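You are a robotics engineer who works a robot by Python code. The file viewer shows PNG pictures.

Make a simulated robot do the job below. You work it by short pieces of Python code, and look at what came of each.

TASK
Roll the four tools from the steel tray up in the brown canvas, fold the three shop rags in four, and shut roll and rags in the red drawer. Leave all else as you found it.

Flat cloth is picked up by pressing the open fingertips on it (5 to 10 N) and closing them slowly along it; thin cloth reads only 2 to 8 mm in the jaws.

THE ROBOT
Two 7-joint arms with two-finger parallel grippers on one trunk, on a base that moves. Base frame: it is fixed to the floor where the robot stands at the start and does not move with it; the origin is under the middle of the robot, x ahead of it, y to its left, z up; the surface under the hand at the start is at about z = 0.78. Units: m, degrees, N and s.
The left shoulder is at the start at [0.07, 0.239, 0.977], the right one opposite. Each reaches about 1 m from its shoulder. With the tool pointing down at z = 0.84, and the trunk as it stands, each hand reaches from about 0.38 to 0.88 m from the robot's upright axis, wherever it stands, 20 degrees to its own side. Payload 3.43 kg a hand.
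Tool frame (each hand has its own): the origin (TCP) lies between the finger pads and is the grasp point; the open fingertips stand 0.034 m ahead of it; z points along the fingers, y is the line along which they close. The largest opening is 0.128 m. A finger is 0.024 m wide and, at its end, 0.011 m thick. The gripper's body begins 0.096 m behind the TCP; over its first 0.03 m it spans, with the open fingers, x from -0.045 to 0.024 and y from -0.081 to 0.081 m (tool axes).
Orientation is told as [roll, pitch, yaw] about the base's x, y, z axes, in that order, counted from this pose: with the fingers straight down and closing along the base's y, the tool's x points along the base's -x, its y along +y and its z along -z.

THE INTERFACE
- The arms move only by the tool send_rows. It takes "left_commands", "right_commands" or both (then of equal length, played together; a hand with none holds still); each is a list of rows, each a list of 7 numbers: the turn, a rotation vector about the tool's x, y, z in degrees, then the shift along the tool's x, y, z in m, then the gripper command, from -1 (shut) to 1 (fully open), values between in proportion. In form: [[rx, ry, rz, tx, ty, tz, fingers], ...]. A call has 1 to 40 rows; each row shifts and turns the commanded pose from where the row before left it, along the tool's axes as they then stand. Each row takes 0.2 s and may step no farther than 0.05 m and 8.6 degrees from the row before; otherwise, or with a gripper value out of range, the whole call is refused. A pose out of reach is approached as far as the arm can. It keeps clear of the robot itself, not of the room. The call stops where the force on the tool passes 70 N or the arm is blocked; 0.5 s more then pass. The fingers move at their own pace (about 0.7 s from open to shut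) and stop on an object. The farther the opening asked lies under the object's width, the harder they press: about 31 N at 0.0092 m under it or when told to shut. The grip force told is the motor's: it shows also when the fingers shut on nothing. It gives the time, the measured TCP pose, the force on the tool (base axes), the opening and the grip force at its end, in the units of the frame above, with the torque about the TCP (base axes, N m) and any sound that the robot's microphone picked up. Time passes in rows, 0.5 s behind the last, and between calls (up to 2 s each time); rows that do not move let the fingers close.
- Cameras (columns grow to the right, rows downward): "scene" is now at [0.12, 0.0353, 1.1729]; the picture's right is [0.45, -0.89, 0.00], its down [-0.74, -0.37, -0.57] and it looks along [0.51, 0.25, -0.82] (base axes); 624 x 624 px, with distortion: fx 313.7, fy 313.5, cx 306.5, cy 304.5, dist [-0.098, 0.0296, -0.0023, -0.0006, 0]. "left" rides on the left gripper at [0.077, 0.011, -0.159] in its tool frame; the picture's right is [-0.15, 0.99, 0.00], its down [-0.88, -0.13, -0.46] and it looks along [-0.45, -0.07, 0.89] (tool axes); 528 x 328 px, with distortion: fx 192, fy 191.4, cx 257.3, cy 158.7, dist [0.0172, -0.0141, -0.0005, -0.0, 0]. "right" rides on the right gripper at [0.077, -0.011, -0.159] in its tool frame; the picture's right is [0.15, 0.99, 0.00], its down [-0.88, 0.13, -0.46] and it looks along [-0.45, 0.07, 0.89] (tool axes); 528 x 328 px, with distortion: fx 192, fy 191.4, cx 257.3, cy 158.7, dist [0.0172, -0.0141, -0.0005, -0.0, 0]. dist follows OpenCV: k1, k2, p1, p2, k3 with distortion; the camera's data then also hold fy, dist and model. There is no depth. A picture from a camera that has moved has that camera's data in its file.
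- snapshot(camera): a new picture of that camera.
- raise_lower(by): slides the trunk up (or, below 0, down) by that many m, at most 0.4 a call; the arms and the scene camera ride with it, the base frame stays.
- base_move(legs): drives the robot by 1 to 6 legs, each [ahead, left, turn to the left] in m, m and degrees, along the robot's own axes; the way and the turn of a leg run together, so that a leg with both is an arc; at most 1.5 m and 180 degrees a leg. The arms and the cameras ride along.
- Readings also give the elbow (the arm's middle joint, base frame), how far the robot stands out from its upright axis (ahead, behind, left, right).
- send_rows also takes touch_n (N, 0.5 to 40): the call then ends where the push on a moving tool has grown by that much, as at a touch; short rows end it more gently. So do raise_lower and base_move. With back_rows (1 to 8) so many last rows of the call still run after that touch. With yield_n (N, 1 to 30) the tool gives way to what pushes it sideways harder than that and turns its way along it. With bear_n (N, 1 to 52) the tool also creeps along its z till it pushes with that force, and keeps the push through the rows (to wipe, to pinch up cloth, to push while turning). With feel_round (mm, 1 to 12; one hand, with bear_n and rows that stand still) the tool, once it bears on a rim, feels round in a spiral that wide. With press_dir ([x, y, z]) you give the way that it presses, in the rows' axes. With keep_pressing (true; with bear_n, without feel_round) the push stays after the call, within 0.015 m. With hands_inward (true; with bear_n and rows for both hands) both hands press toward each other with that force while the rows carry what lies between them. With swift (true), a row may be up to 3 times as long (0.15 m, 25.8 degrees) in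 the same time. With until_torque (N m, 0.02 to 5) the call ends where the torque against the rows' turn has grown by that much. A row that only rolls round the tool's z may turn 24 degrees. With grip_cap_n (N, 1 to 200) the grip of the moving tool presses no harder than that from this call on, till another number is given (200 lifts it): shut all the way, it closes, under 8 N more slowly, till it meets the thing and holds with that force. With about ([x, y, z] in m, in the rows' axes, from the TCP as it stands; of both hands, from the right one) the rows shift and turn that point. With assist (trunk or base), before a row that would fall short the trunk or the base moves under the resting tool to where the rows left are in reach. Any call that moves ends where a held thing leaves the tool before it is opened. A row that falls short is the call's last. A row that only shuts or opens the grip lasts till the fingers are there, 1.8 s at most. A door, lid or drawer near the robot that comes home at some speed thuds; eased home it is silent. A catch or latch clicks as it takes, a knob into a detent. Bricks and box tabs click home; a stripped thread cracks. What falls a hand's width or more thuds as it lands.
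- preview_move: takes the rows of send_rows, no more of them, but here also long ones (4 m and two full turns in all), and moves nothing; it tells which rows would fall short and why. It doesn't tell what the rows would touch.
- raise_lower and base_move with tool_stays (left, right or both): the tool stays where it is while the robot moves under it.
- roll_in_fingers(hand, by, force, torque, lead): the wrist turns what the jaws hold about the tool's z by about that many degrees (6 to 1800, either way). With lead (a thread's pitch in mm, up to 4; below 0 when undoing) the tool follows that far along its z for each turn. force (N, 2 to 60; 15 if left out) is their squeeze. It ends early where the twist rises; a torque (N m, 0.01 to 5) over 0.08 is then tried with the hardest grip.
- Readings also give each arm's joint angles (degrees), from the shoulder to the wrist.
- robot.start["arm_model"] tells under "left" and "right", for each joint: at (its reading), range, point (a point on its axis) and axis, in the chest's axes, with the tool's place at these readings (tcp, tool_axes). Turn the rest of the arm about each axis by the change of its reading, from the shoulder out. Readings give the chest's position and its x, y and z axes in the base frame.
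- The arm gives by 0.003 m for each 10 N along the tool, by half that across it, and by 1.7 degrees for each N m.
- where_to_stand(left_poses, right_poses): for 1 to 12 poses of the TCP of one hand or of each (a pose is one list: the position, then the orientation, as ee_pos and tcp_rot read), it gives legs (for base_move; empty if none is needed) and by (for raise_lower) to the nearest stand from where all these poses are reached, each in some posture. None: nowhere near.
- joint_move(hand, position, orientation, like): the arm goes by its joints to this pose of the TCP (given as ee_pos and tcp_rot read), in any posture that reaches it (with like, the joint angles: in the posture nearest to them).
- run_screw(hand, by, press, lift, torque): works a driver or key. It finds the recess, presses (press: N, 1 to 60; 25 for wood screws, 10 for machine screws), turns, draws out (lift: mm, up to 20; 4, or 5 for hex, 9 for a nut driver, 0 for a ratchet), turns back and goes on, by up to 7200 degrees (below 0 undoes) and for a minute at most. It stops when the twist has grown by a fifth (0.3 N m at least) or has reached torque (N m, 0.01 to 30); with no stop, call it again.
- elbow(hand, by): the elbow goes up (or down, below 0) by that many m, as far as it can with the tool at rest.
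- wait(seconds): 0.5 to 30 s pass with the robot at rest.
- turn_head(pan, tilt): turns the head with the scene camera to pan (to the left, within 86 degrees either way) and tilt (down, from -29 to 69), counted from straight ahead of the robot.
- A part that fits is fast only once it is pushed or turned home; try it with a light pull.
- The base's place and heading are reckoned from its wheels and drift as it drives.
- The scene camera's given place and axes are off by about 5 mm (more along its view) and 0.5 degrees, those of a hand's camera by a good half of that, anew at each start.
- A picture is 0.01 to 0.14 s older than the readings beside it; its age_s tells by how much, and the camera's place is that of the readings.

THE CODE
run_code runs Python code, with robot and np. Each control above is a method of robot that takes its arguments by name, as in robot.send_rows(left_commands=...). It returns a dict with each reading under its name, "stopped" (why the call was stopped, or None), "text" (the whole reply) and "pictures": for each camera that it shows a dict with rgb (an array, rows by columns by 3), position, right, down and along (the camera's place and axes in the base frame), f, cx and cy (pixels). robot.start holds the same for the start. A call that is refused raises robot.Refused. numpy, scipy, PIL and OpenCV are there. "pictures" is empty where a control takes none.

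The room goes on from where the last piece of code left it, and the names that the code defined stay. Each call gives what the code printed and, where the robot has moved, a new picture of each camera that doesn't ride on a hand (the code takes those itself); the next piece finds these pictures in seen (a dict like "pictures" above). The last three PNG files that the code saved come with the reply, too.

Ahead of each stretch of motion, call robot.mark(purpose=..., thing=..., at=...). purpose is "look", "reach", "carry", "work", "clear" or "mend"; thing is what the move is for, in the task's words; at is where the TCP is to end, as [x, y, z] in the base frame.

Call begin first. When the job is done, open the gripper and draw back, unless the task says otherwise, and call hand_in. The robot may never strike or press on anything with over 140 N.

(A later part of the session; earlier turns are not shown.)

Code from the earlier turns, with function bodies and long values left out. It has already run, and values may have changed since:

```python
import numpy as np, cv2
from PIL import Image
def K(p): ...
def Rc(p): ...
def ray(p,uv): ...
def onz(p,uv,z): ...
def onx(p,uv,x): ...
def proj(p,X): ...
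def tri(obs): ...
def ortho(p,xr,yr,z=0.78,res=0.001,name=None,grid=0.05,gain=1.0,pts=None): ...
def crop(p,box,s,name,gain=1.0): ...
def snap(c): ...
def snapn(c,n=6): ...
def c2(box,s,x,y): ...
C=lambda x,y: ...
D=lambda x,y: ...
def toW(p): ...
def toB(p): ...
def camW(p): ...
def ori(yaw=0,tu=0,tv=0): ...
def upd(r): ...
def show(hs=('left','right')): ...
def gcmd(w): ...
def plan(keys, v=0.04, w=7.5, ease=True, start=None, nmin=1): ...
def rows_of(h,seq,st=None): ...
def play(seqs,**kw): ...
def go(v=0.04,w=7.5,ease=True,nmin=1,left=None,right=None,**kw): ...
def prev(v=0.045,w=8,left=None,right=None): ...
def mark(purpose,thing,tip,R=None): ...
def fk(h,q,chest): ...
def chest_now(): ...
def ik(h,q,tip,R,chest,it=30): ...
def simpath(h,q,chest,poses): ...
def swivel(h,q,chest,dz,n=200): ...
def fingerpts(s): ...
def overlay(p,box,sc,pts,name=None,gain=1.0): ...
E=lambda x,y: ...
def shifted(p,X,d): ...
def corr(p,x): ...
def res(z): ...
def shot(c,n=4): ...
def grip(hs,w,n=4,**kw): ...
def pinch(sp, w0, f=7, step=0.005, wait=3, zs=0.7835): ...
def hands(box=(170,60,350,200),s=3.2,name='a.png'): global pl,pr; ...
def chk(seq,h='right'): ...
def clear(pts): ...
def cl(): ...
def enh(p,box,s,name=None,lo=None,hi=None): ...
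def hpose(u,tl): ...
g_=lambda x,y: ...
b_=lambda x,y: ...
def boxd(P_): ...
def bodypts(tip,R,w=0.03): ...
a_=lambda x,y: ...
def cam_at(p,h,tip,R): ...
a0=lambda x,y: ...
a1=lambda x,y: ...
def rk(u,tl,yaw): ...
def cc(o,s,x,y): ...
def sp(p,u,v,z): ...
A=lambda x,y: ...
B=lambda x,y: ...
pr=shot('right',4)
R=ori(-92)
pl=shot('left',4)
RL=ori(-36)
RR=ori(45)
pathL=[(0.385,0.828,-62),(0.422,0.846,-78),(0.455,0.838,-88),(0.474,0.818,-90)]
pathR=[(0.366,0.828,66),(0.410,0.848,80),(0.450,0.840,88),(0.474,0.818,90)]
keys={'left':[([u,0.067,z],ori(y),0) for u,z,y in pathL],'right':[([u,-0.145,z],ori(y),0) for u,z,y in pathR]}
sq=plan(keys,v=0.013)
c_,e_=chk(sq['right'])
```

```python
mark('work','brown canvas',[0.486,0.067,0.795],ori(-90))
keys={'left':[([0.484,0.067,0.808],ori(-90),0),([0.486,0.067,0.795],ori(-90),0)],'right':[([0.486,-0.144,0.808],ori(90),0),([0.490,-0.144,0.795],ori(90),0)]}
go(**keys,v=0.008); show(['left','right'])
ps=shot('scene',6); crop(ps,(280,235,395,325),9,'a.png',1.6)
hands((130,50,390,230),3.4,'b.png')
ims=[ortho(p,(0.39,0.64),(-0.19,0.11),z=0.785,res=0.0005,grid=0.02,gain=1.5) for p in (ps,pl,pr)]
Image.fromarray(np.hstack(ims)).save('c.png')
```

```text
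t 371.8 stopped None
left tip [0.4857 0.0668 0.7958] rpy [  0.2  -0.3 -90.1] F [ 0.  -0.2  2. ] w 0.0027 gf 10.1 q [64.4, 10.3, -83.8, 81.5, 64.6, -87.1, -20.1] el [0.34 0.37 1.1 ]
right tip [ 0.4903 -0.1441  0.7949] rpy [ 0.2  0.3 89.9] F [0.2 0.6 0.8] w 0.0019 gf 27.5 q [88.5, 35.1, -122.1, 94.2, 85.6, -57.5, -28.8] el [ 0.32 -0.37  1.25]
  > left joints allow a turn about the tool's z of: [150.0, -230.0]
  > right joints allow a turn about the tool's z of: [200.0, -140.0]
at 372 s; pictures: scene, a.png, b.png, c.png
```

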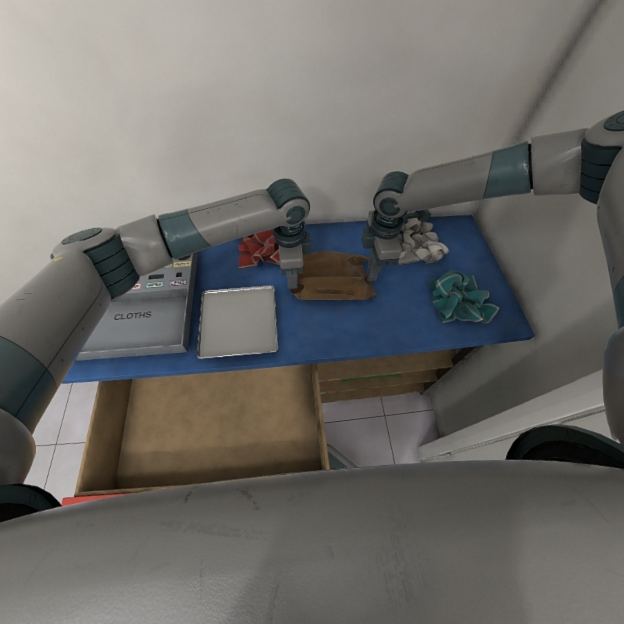

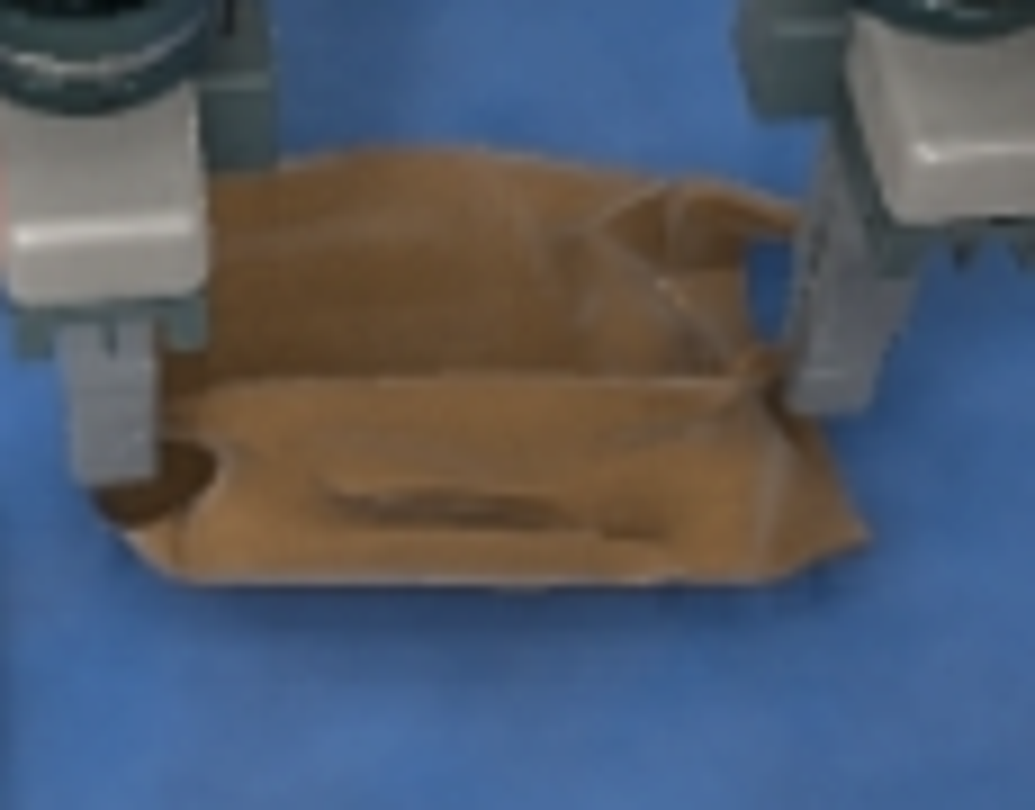

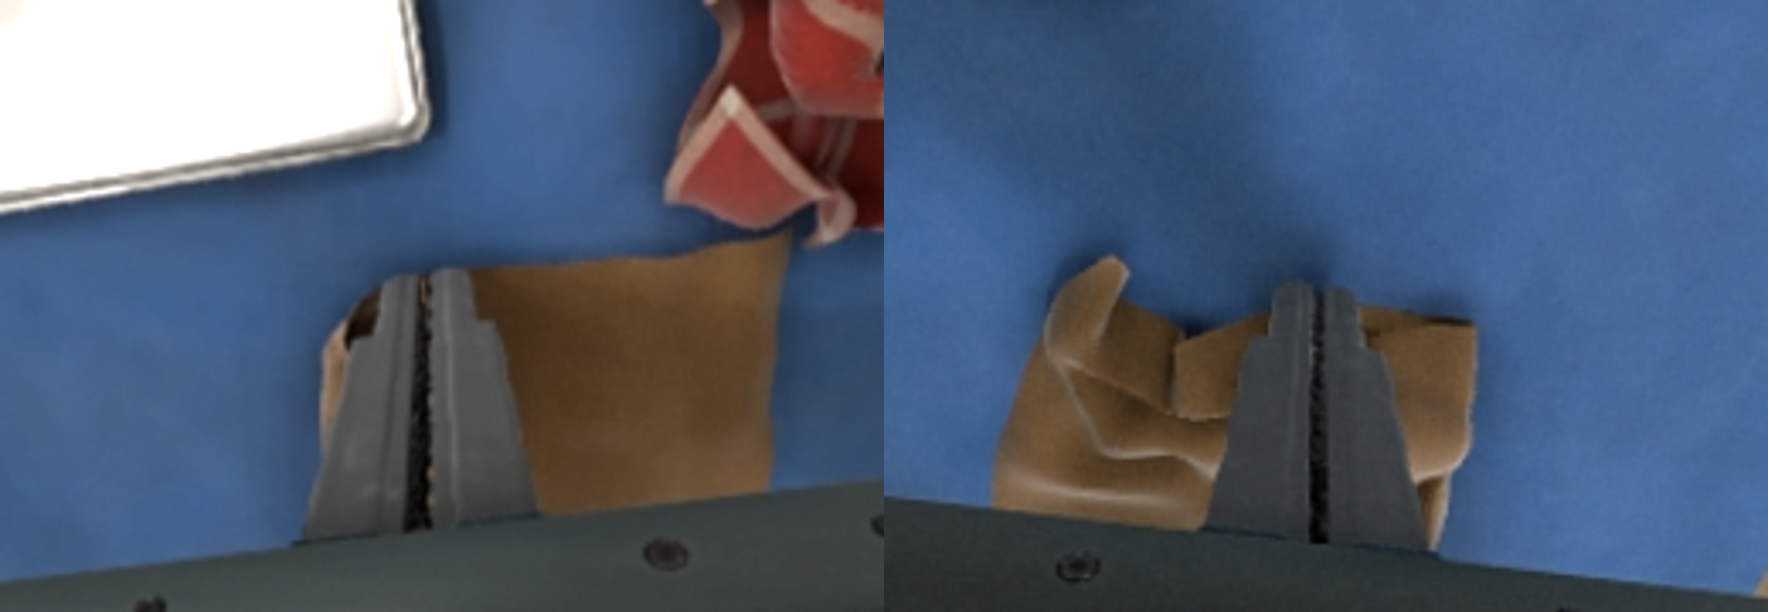

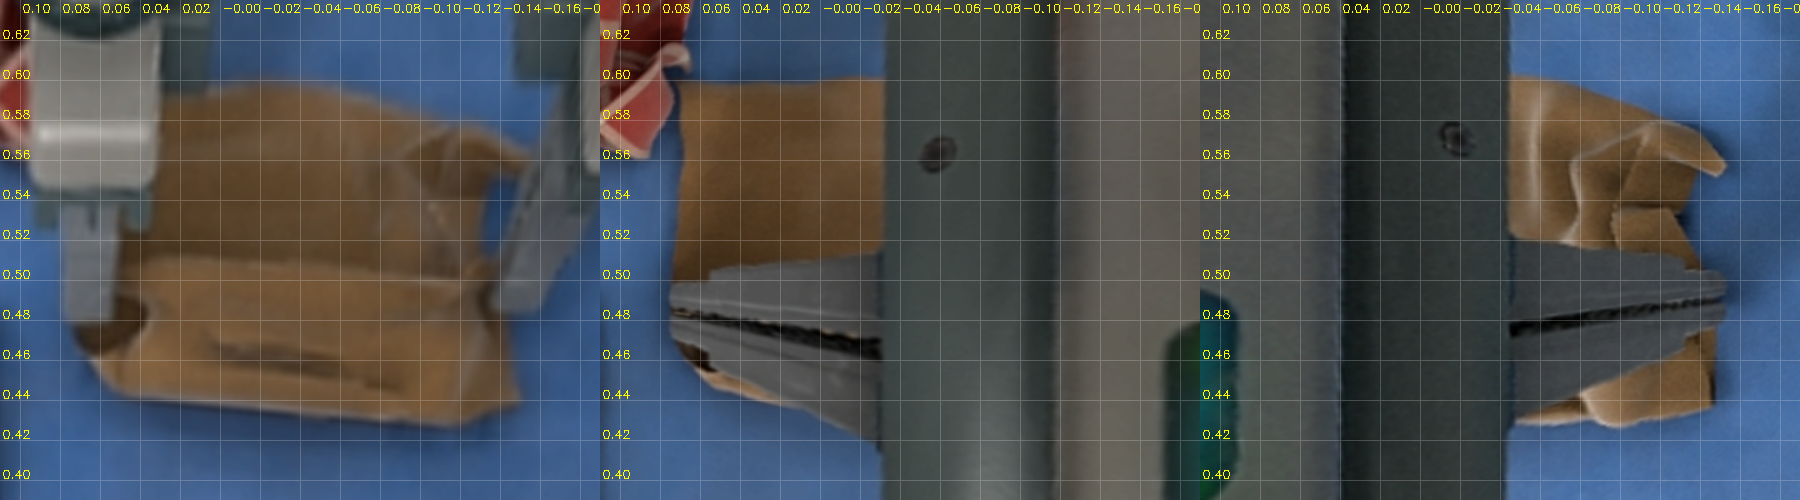

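```python
mark('work','brown canvas',[0.561,-0.15,0.782],ori(65))
go(left=[(None,None,0.016)],right=[(None,None,0.016)],nmin=1)
keys={'left':[([0.487,0.072,0.815],ori(-90),0.022),([0.50,0.07,0.85],ori(-88),0.035),([0.575,0.055,0.852],ori(-80),0.05)],
      'right':[([0.491,-0.149,0.815],ori(90),0.022),([0.505,-0.15,0.84],ori(85),0.035),([0.561,-0.15,0.828],ori(66),0.042)]}
sq=plan(keys,v=0.025)
c_,e_=chk(sq['right'])
if c_>0.02:
    play(sq); show(['left','right'])
    ps=shot('scene',6); crop(ps,(280,225,395,325),9,'a.png',1.6)
    hands((150,50,370,230),4,'b.png')
    ims=[ortho(p,(0.41,0.64),(-0.19,0.11),z=0.785,res=0.0004,grid=0.02,gain=1.5) for p in (pl,pr)]
    Image.fromarray(np.hstack(ims)).save('c.png')
```

```text
right clear 0.076 err 0.000 [  89.   31. -119.   80.   95.  -61.  -18.]
t 374.8 stopped None
left tip [0.5751 0.0549 0.8516] rpy [ -0.   -0.1 -79.9] F [ 0.1 -0.5 -0.2] w 0.0509 gf 0.1 q [71.1, 3.0, -79.7, 61.6, 68.9, -88.6, -23.2] el [0.36 0.32 1.14]
right tip [ 0.5609 -0.1502  0.8279] rpy [ 0.3  0.1 66.1] F [-0.2  0.3  0.6] w 0.0399 gf 0.0 q [90.0, 31.6, -119.2, 80.7, 95.1, -61.3, -17.9] el [ 0.34 -0.35  1.26]
  > left joints allow a turn about the tool's z of: [150.0, -220.0]
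  > right joints allow a turn about the tool's z of: [190.0, -150.0]
at 375 s; pictures: scene, a.png, b.png, c.png
```

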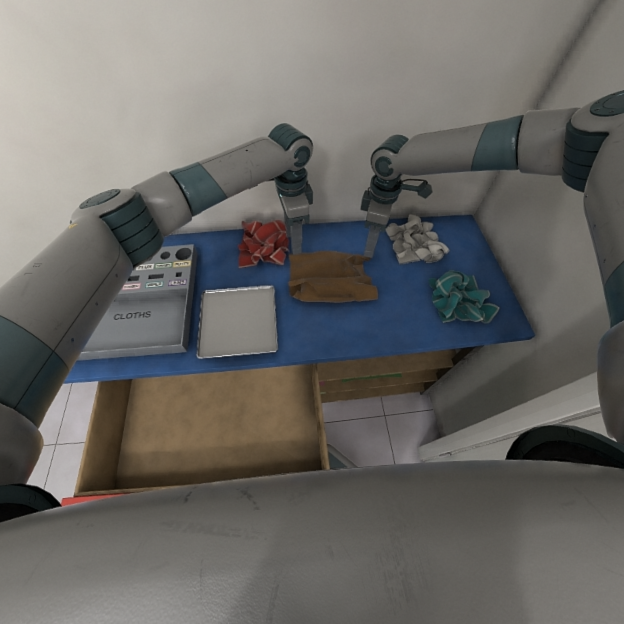

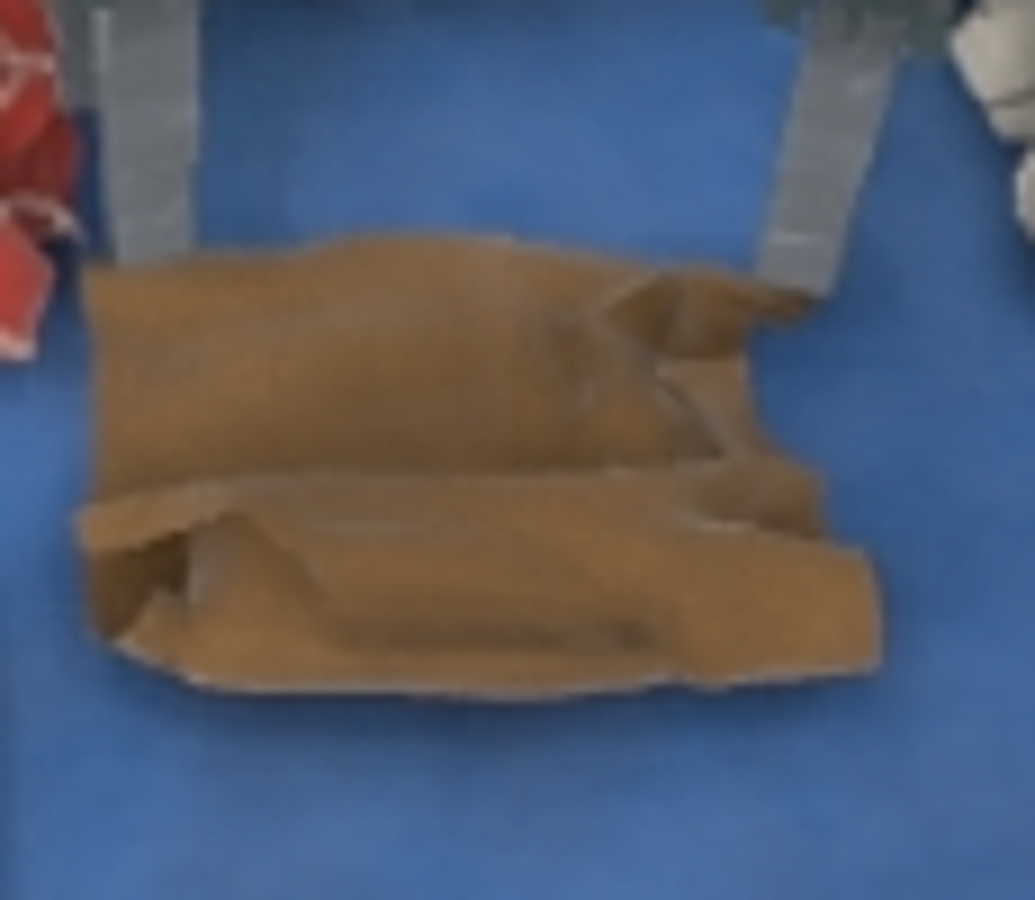

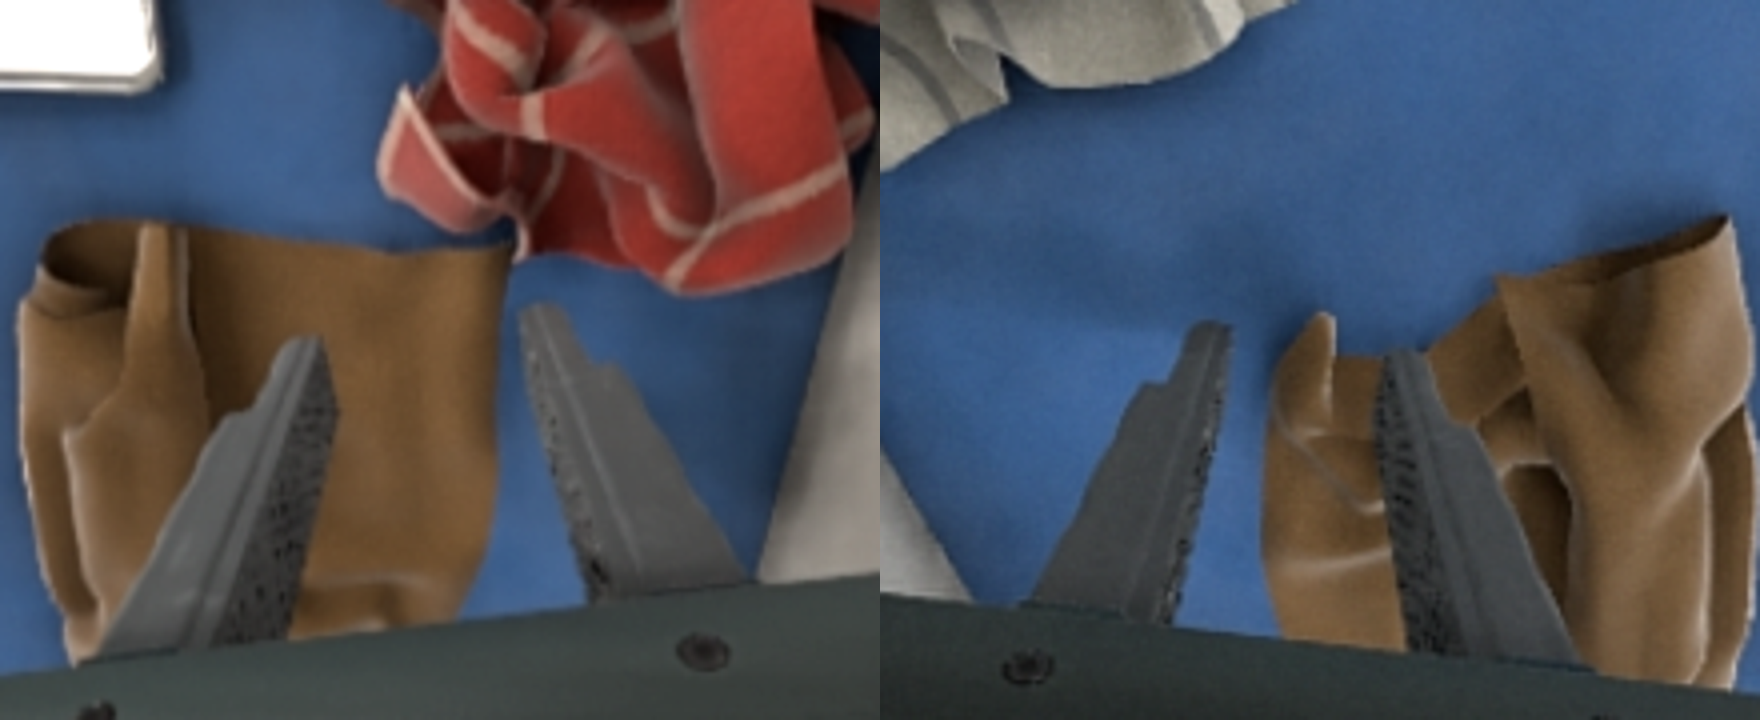

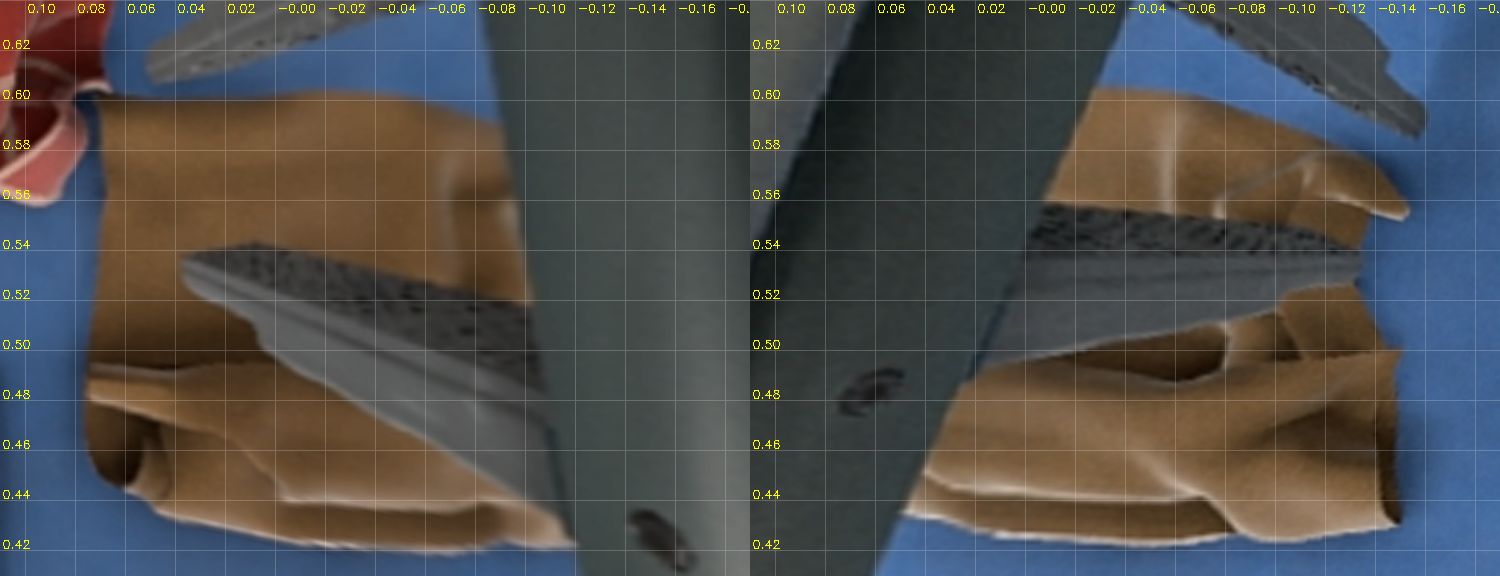

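```python
RR=ori(62)
pinch({'right':((0.562,-0.143),RR,0)},0.04,f=7,step=0.007,wait=2)
keys={'right':[([0.566,-0.147,0.80],ori(68),0),([0.60,-0.158,0.815],ori(82),0),([0.625,-0.16,0.822],ori(90,6),0)]}
sq=plan(keys,v=0.016)
c_,e_=chk(sq['right']); print(bodypts(np.array([0.625,-0.16,0.822]),ori(90,6),0.0)[:,0].max())
if c_>0.02:
    play(sq); show(['right'])
    ps=shot('scene',6); crop(ps,(280,215,395,315),9,'a.png',1.6)
    hands((150,50,370,230),4,'b.png')
```

```text
t 379.0 stopped None
right tip [ 0.5612 -0.1423  0.7811] rpy [ 0.3  0.2 62.1] F [-3.4  0.7  7.2] w 0.0023 gf 21.6 q [85.5, 28.9, -119.9, 76.2, 94.0, -58.0, -14.5] el [ 0.34 -0.33  1.23]
  > right joints allow a turn about the tool's z of: [190.0, -150.0]
right clear 0.057 err 0.000 [  87.   28. -117.   70.   94.  -58.  -48.]
0.6919675733000352
t 381.1 stopped None
right tip [ 0.6254 -0.1603  0.82  ] rpy [-6.3  0.1 89.9] F [-0.3  0.1  0.4] w 0.0023 gf 21.4 q [87.6, 29.0, -117.6, 71.0, 92.6, -57.5, -46.2] el [ 0.34 -0.33  1.25]
  > right joints allow a turn about the tool's z of: [220.0, -120.0]
at 381 s; pictures: scene, a.png, b.png
```

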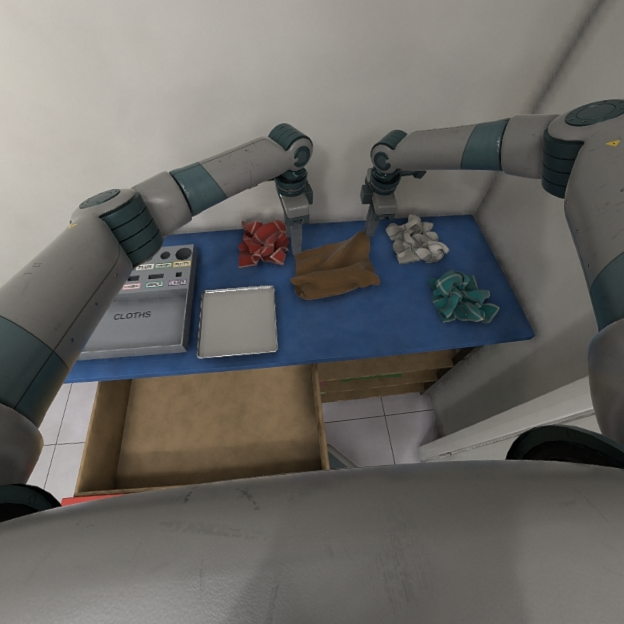

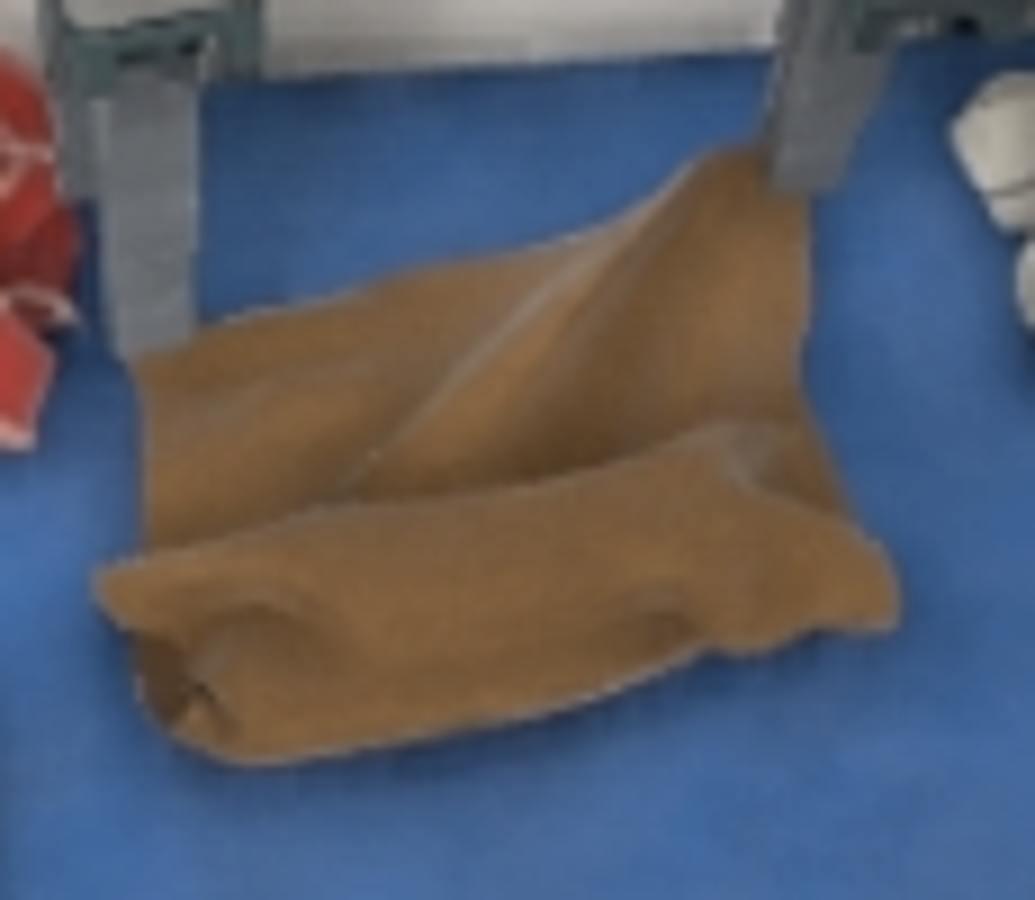

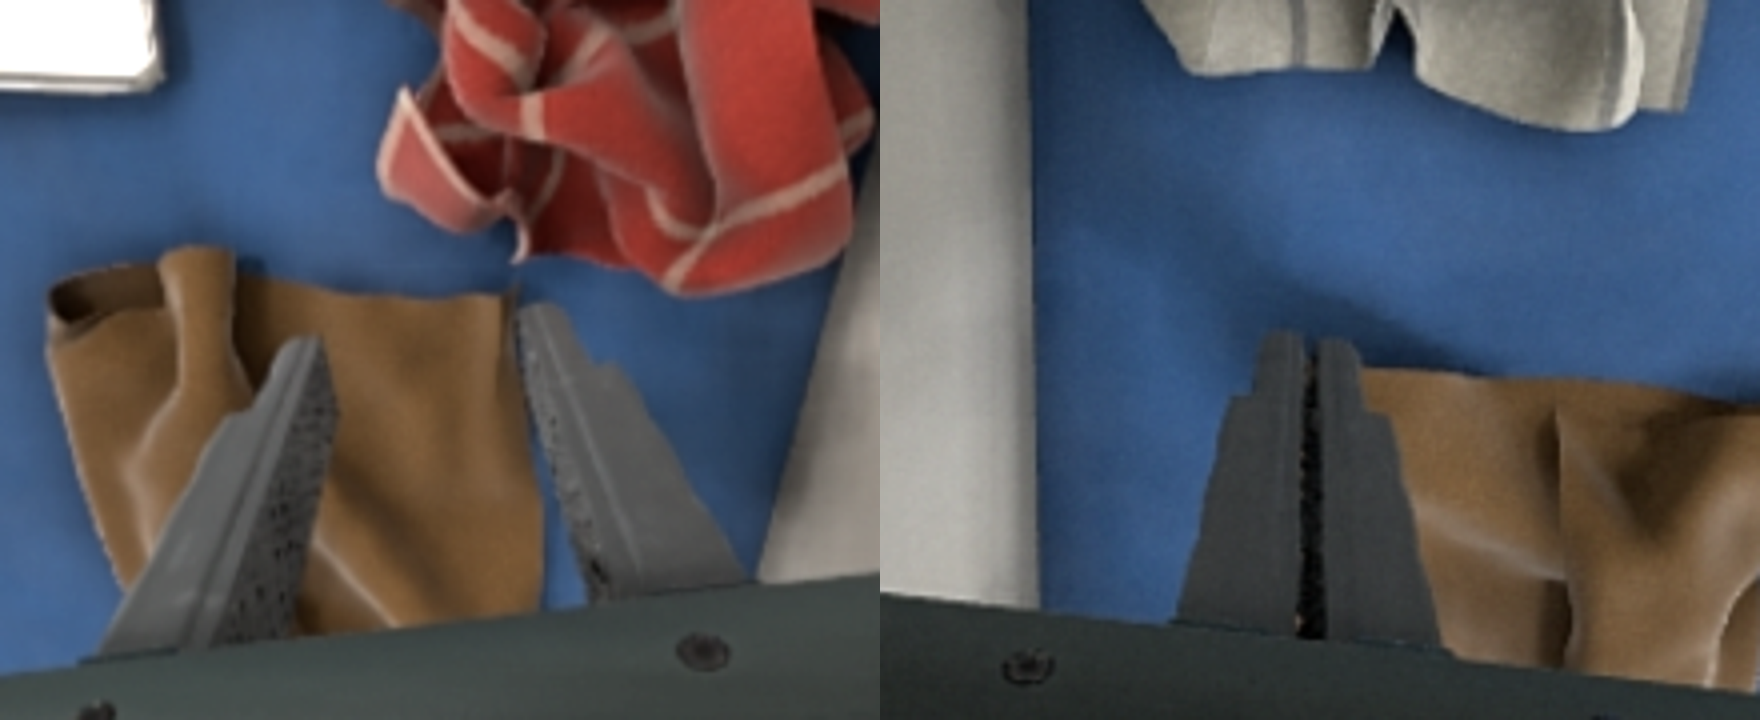

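```python
pl=shot('left',10)
crop(pl,(215,105,300,190),12,'a.png',1.8)
ims=[ortho(p,(0.41,0.68),(-0.19,0.11),z=0.785,res=0.0004,grid=0.02,gain=1.5) for p in (ps,pl)]
Image.fromarray(np.hstack(ims)).save('c.png')
```

```text
at 381 s; pictures: a.png, c.png
```

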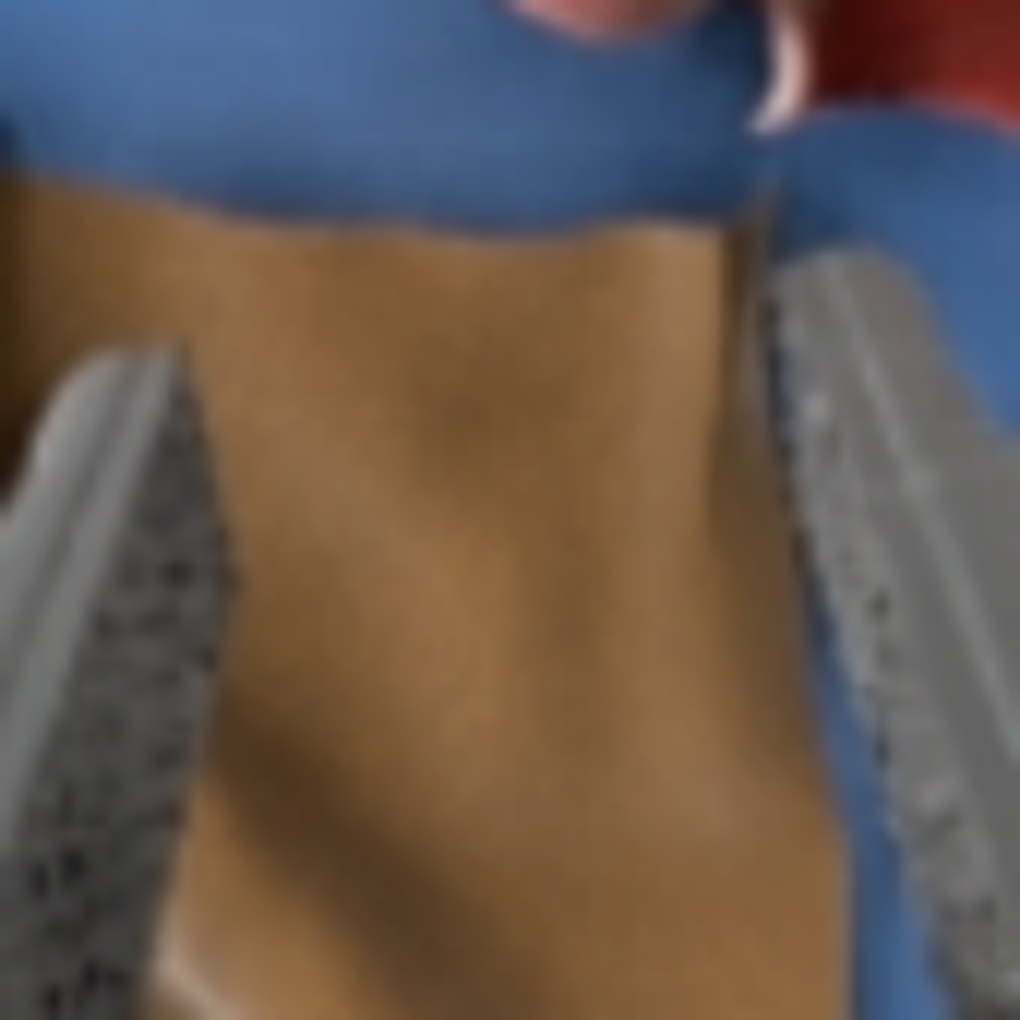

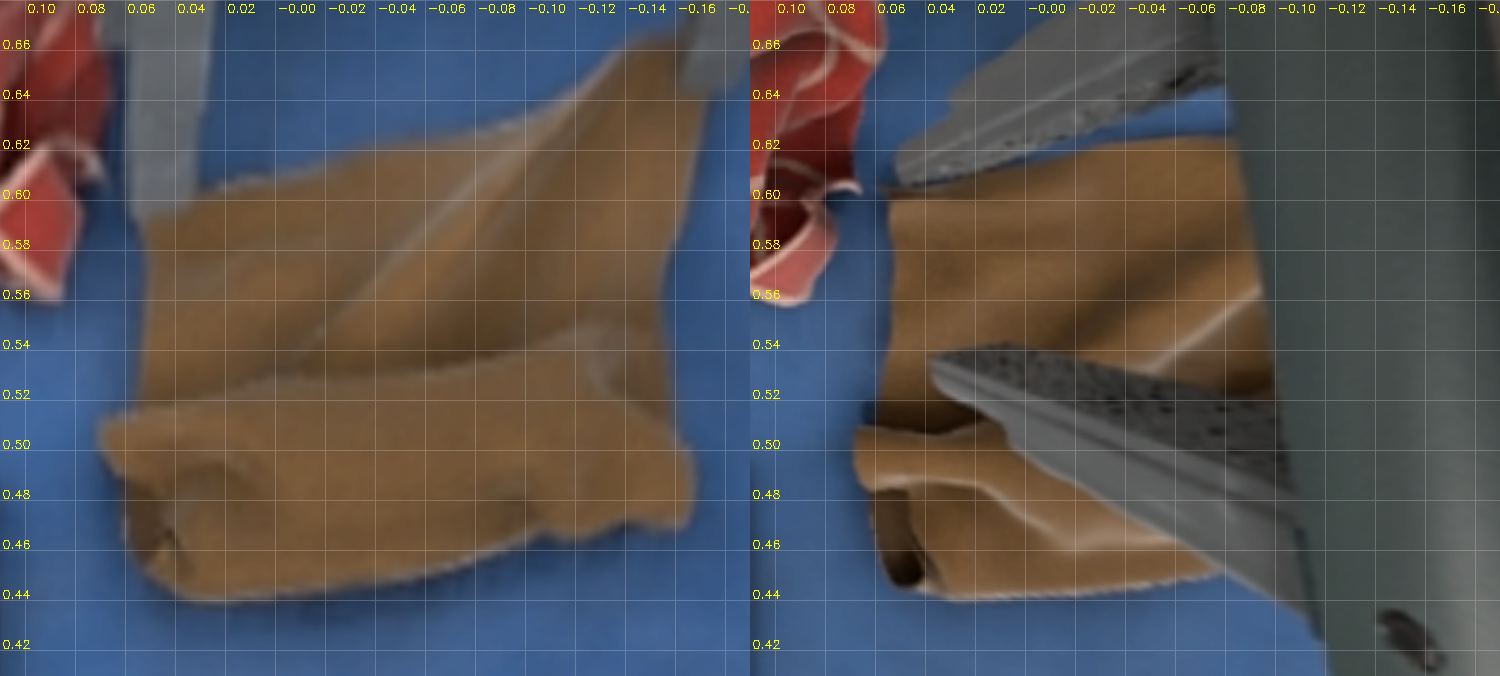

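```python
RL=ori(-84)
mark('work','brown canvas',[0.597,0.043,0.782],RL)
go(left=[([0.597,0.043,0.808],RL,0.034)],v=0.022)
pinch({'left':((0.5965,0.043),RL,0)},0.034,f=7,step=0.007,wait=2)
keys={'left':[([0.595,0.045,0.80],RL,0),([0.585,0.05,0.835],ori(-88),0)],'right':[([0.622,-0.158,0.826],ori(90,6),0),([0.606,-0.154,0.848],ori(90,4),0)]}
go(**keys,v=0.014); show(['left','right'])
ps=shot('scene',6); crop(ps,(280,215,395,315),9,'a.png',1.6)
hands((150,50,370,230),4,'b.png')
```

```text
t 387.1 stopped None
left tip [0.5965 0.0429 0.781 ] rpy [ -0.2  -0.1 -84.1] F [-0.6 -1.1  6.9] w 0.0023 gf 24.1 q [67.5, -4.2, -80.6, 43.3, 66.7, -80.9, -36.9] el [0.35 0.27 1.12]
  > left joints allow a turn about the tool's z of: [130.0, -220.0]
t 388.8 stopped None
left tip [0.5848 0.0506 0.8322] rpy [  0.    0.2 -88.1] F [-0.1 -0.1  0.1] w 0.0023 gf 23.9 q [69.9, 0.7, -79.3, 55.9, 67.4, -87.0, -34.5] el [0.36 0.3  1.14]
right tip [ 0.6066 -0.1544  0.848 ] rpy [-4.2 -0.2 89.8] F [0.  0.6 0.3] w 0.0023 gf 21.0 q [90.2, 30.6, -116.7, 75.8, 93.7, -61.0, -44.4] el [ 0.34 -0.34  1.26]
  > left joints allow a turn about the tool's z of: [130.0, -230.0]
  > right joints allow a turn about the tool's z of: [220.0, -120.0]
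at 389 s; pictures: scene, a.png, b.png
```

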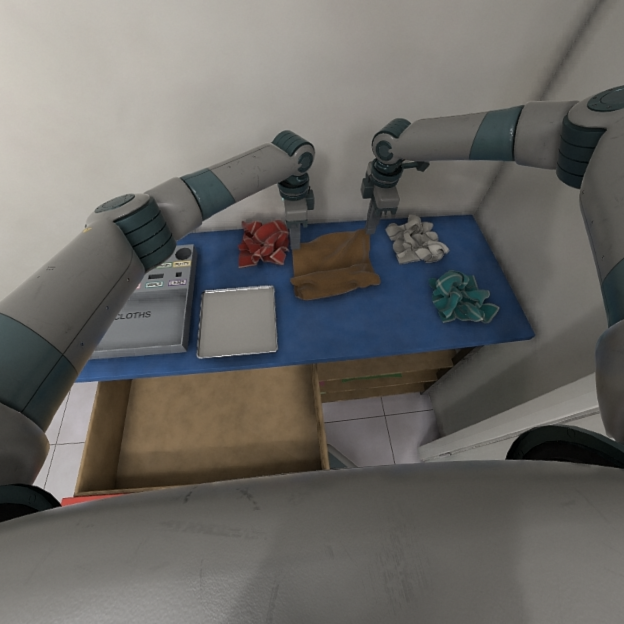

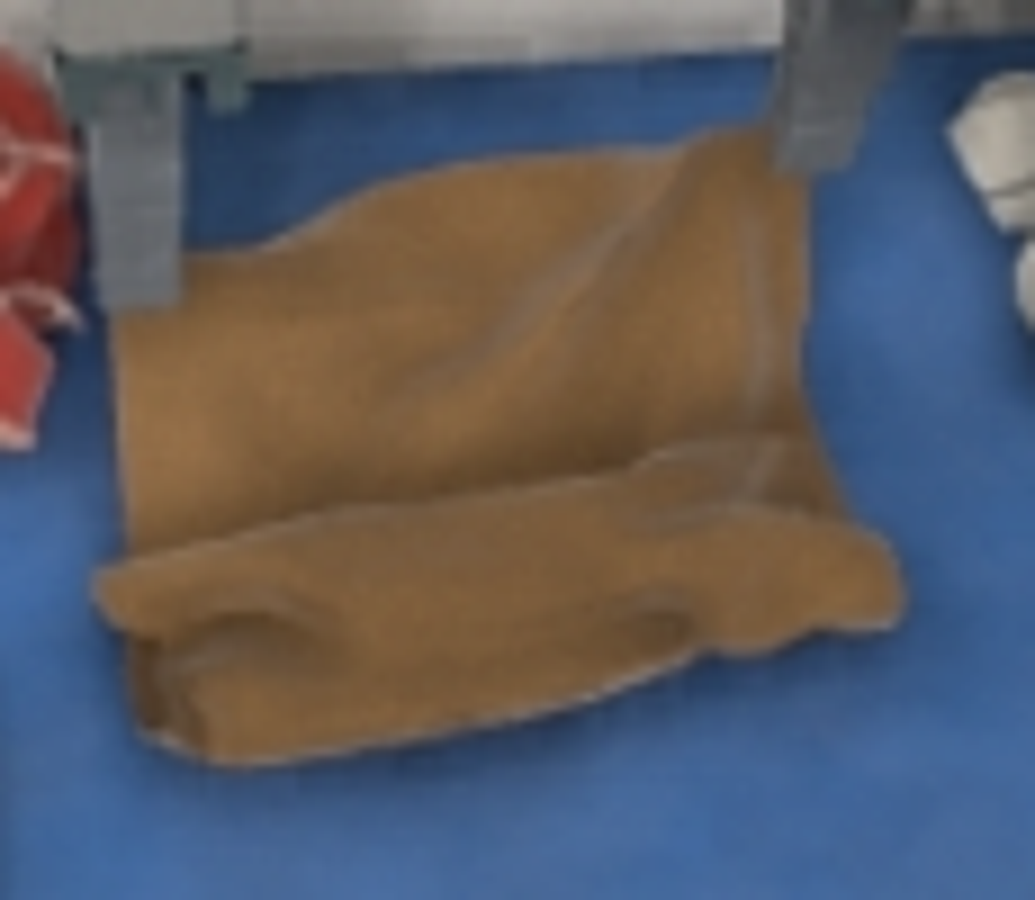

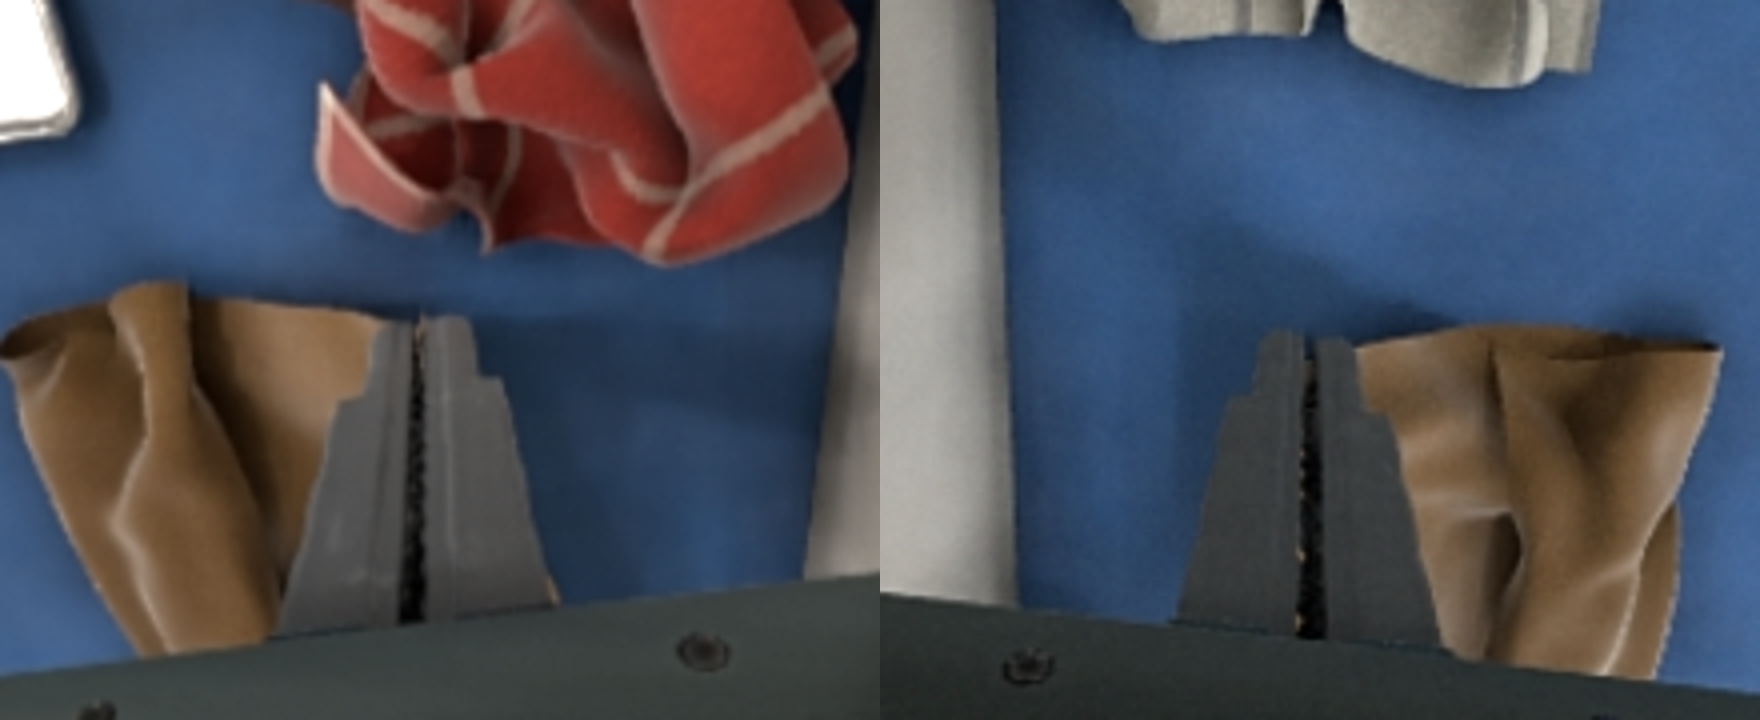

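```python
mark('work','brown canvas',[0.42,0.05,0.812],ori(-88))
pL=[(0.552,0.054,0.868),(0.497,0.054,0.886),(0.447,0.052,0.870),(0.422,0.05,0.835),(0.417,0.05,0.812)]
pR=[(0.572,-0.153,0.878),(0.517,-0.154,0.893),(0.465,-0.156,0.875),(0.438,-0.158,0.838),(0.433,-0.158,0.812)]
keys={'left':[(p,ori(-88),0) for p in pL],'right':[(p,ori(90,t,-3),0) for p,t in zip(pR,(2,0,-2,-3,-3))]}
sq=plan(keys,v=0.016)
c_,e_=chk(sq['right'])
if c_>0.02:
    play(sq); show(['left','right']); cl()
    ps=shot('scene',6); crop(ps,(280,235,395,325),9,'a.png',1.6)
    hands((130,50,390,230),3.4,'b.png')
```

```text
right clear 0.061 err 0.000 [  91.   38. -123.  104.   84.  -62.  -23.]
t 392.8 stopped None
left tip [0.416  0.0502 0.8125] rpy [ -0.1  -0.3 -88.1] F [-0.  -0.4 -0.1] w 0.0023 gf 24.0 q [62.3, 11.1, -82.9, 95.0, 62.9, -93.1, -7.1] el [0.33 0.38 1.08]
right tip [ 0.4328 -0.1582  0.8126] rpy [ 3.1  3.2 90.2] F [0.2 0.2 1.2] w 0.0023 gf 21.5 q [92.4, 38.0, -124.9, 104.6, 84.4, -61.3, -22.5] el [ 0.31 -0.39  1.27]
  > left joints allow a turn about the tool's z of: [170.0, -200.0]
  > right joints allow a turn about the tool's z of: [190.0, -150.0]
clear now 0.065 stands out [0.62, 0.3, 0.35, 0.57] chest [-0.1119  0.0867  1.2741]
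at 393 s; pictures: scene, a.png, b.png
```

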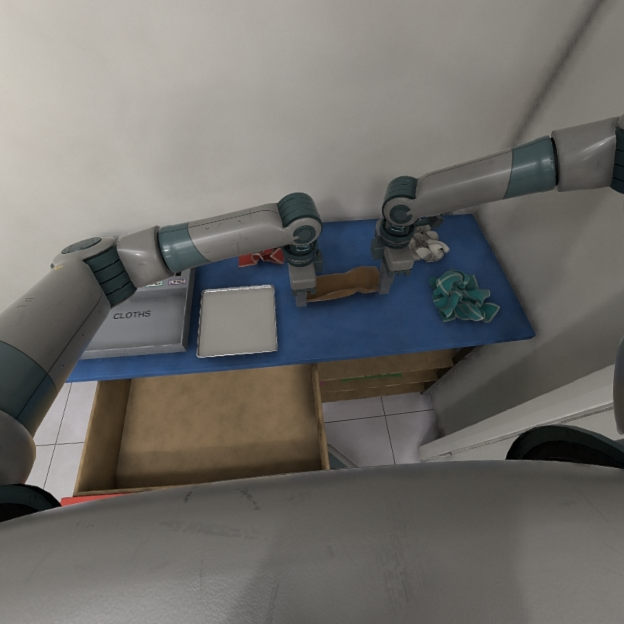

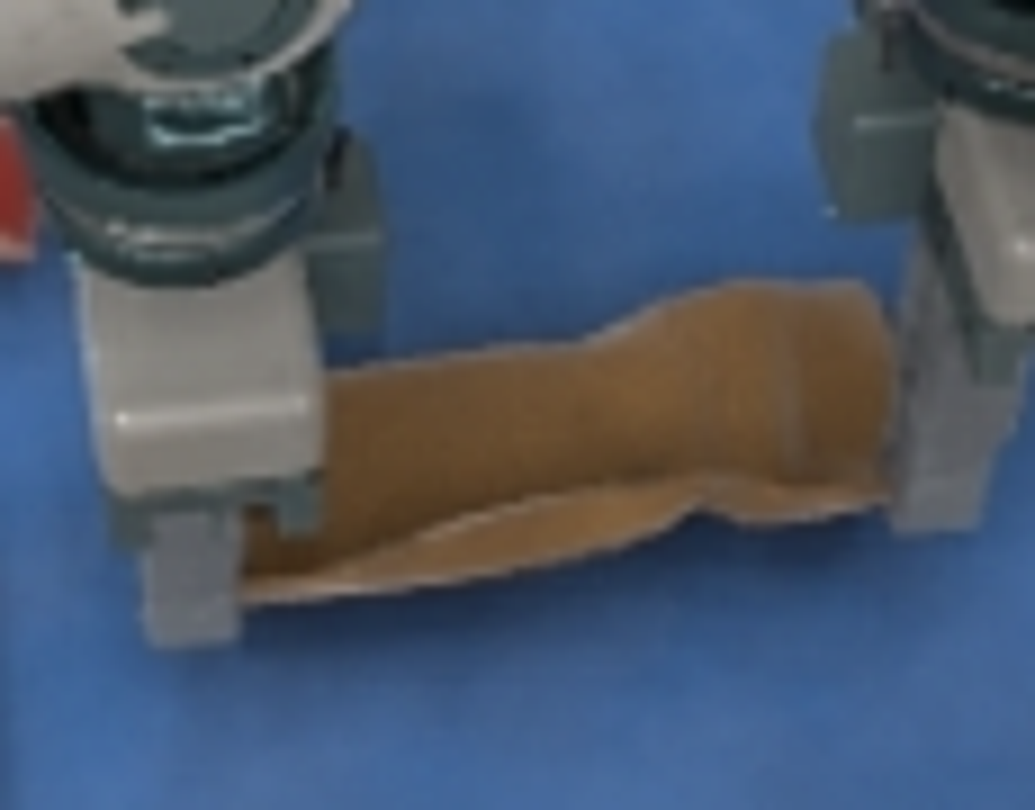

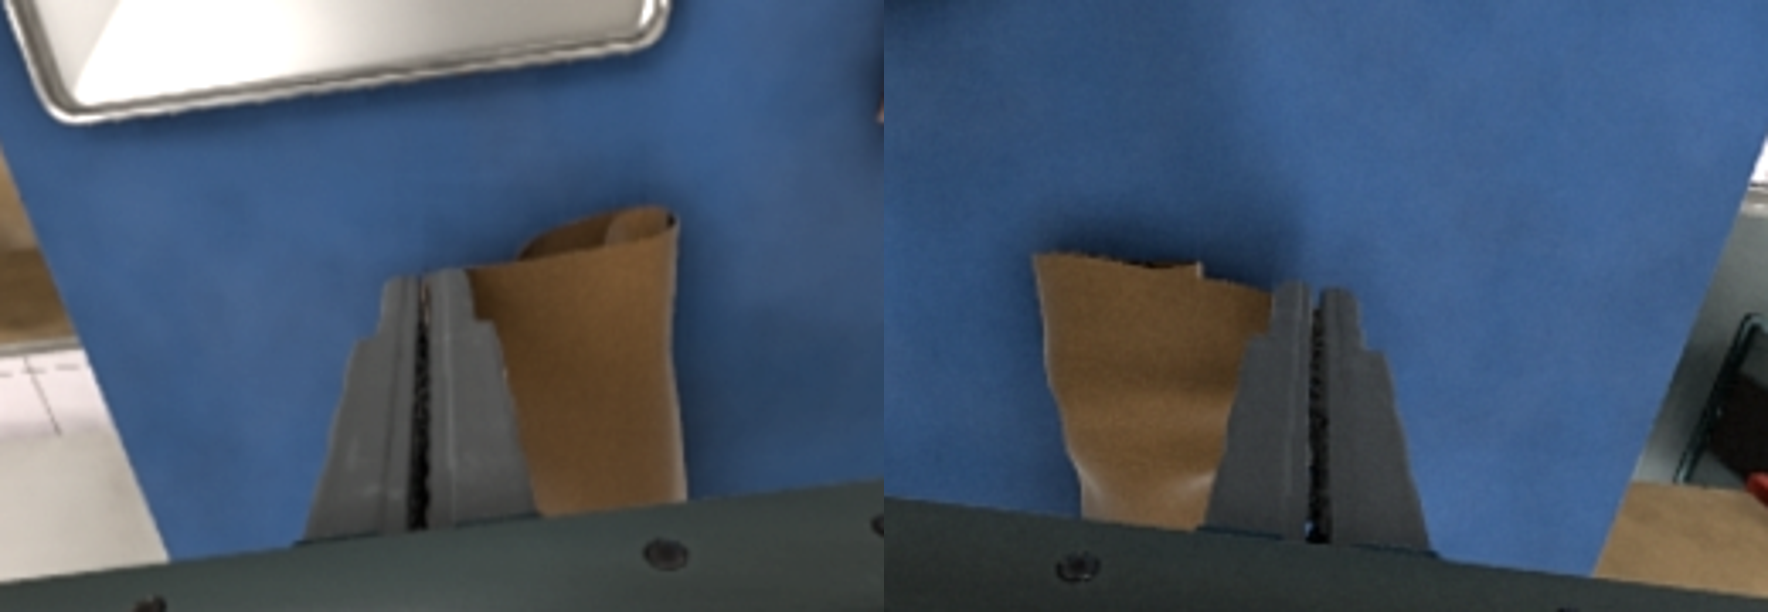

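```python
mark('work','brown canvas',[0.412,0.053,0.787],ori(-88))
keys={'left':[([0.411,0.052,0.798],ori(-88),0),([0.412,0.053,0.787],ori(-88),0)],'right':[([0.425,-0.160,0.798],ori(90,-3,-3),0),([0.425,-0.161,0.787],ori(90,-3,-3),0)]}
go(**keys,v=0.009); show(['left','right'])
ps=shot('scene',6); crop(ps,(280,245,395,325),9,'a.png',1.6)
hands((130,50,420,230),3,'b.png')
ims=[ortho(p,(0.38,0.58),(-0.19,0.11),z=0.80,res=0.0005,grid=0.02,gain=1.5) for p in (ps,pl,pr)]
Image.fromarray(np.hstack(ims)).save('c.png')
```

```text
t 394.3 stopped None
left tip [0.4128 0.0528 0.7867] rpy [ -0.1   0.3 -88.1] F [-0.  -0.6  0.1] w 0.0023 gf 23.5 q [60.8, 11.0, -85.0, 93.2, 61.2, -90.8, -7.6] el [0.32 0.38 1.07]
right tip [ 0.4245 -0.1614  0.7872] rpy [ 3.1  3.1 90.2] F [0.4 0.3 1. ] w 0.0023 gf 20.7 q [89.5, 37.9, -125.6, 103.9, 81.5, -59.5, -21.4] el [ 0.31 -0.39  1.25]
  > left joints allow a turn about the tool's z of: [170.0, -200.0]
  > right joints allow a turn about the tool's z of: [200.0, -150.0]
at 394 s; pictures: scene, a.png, b.png, c.png
```

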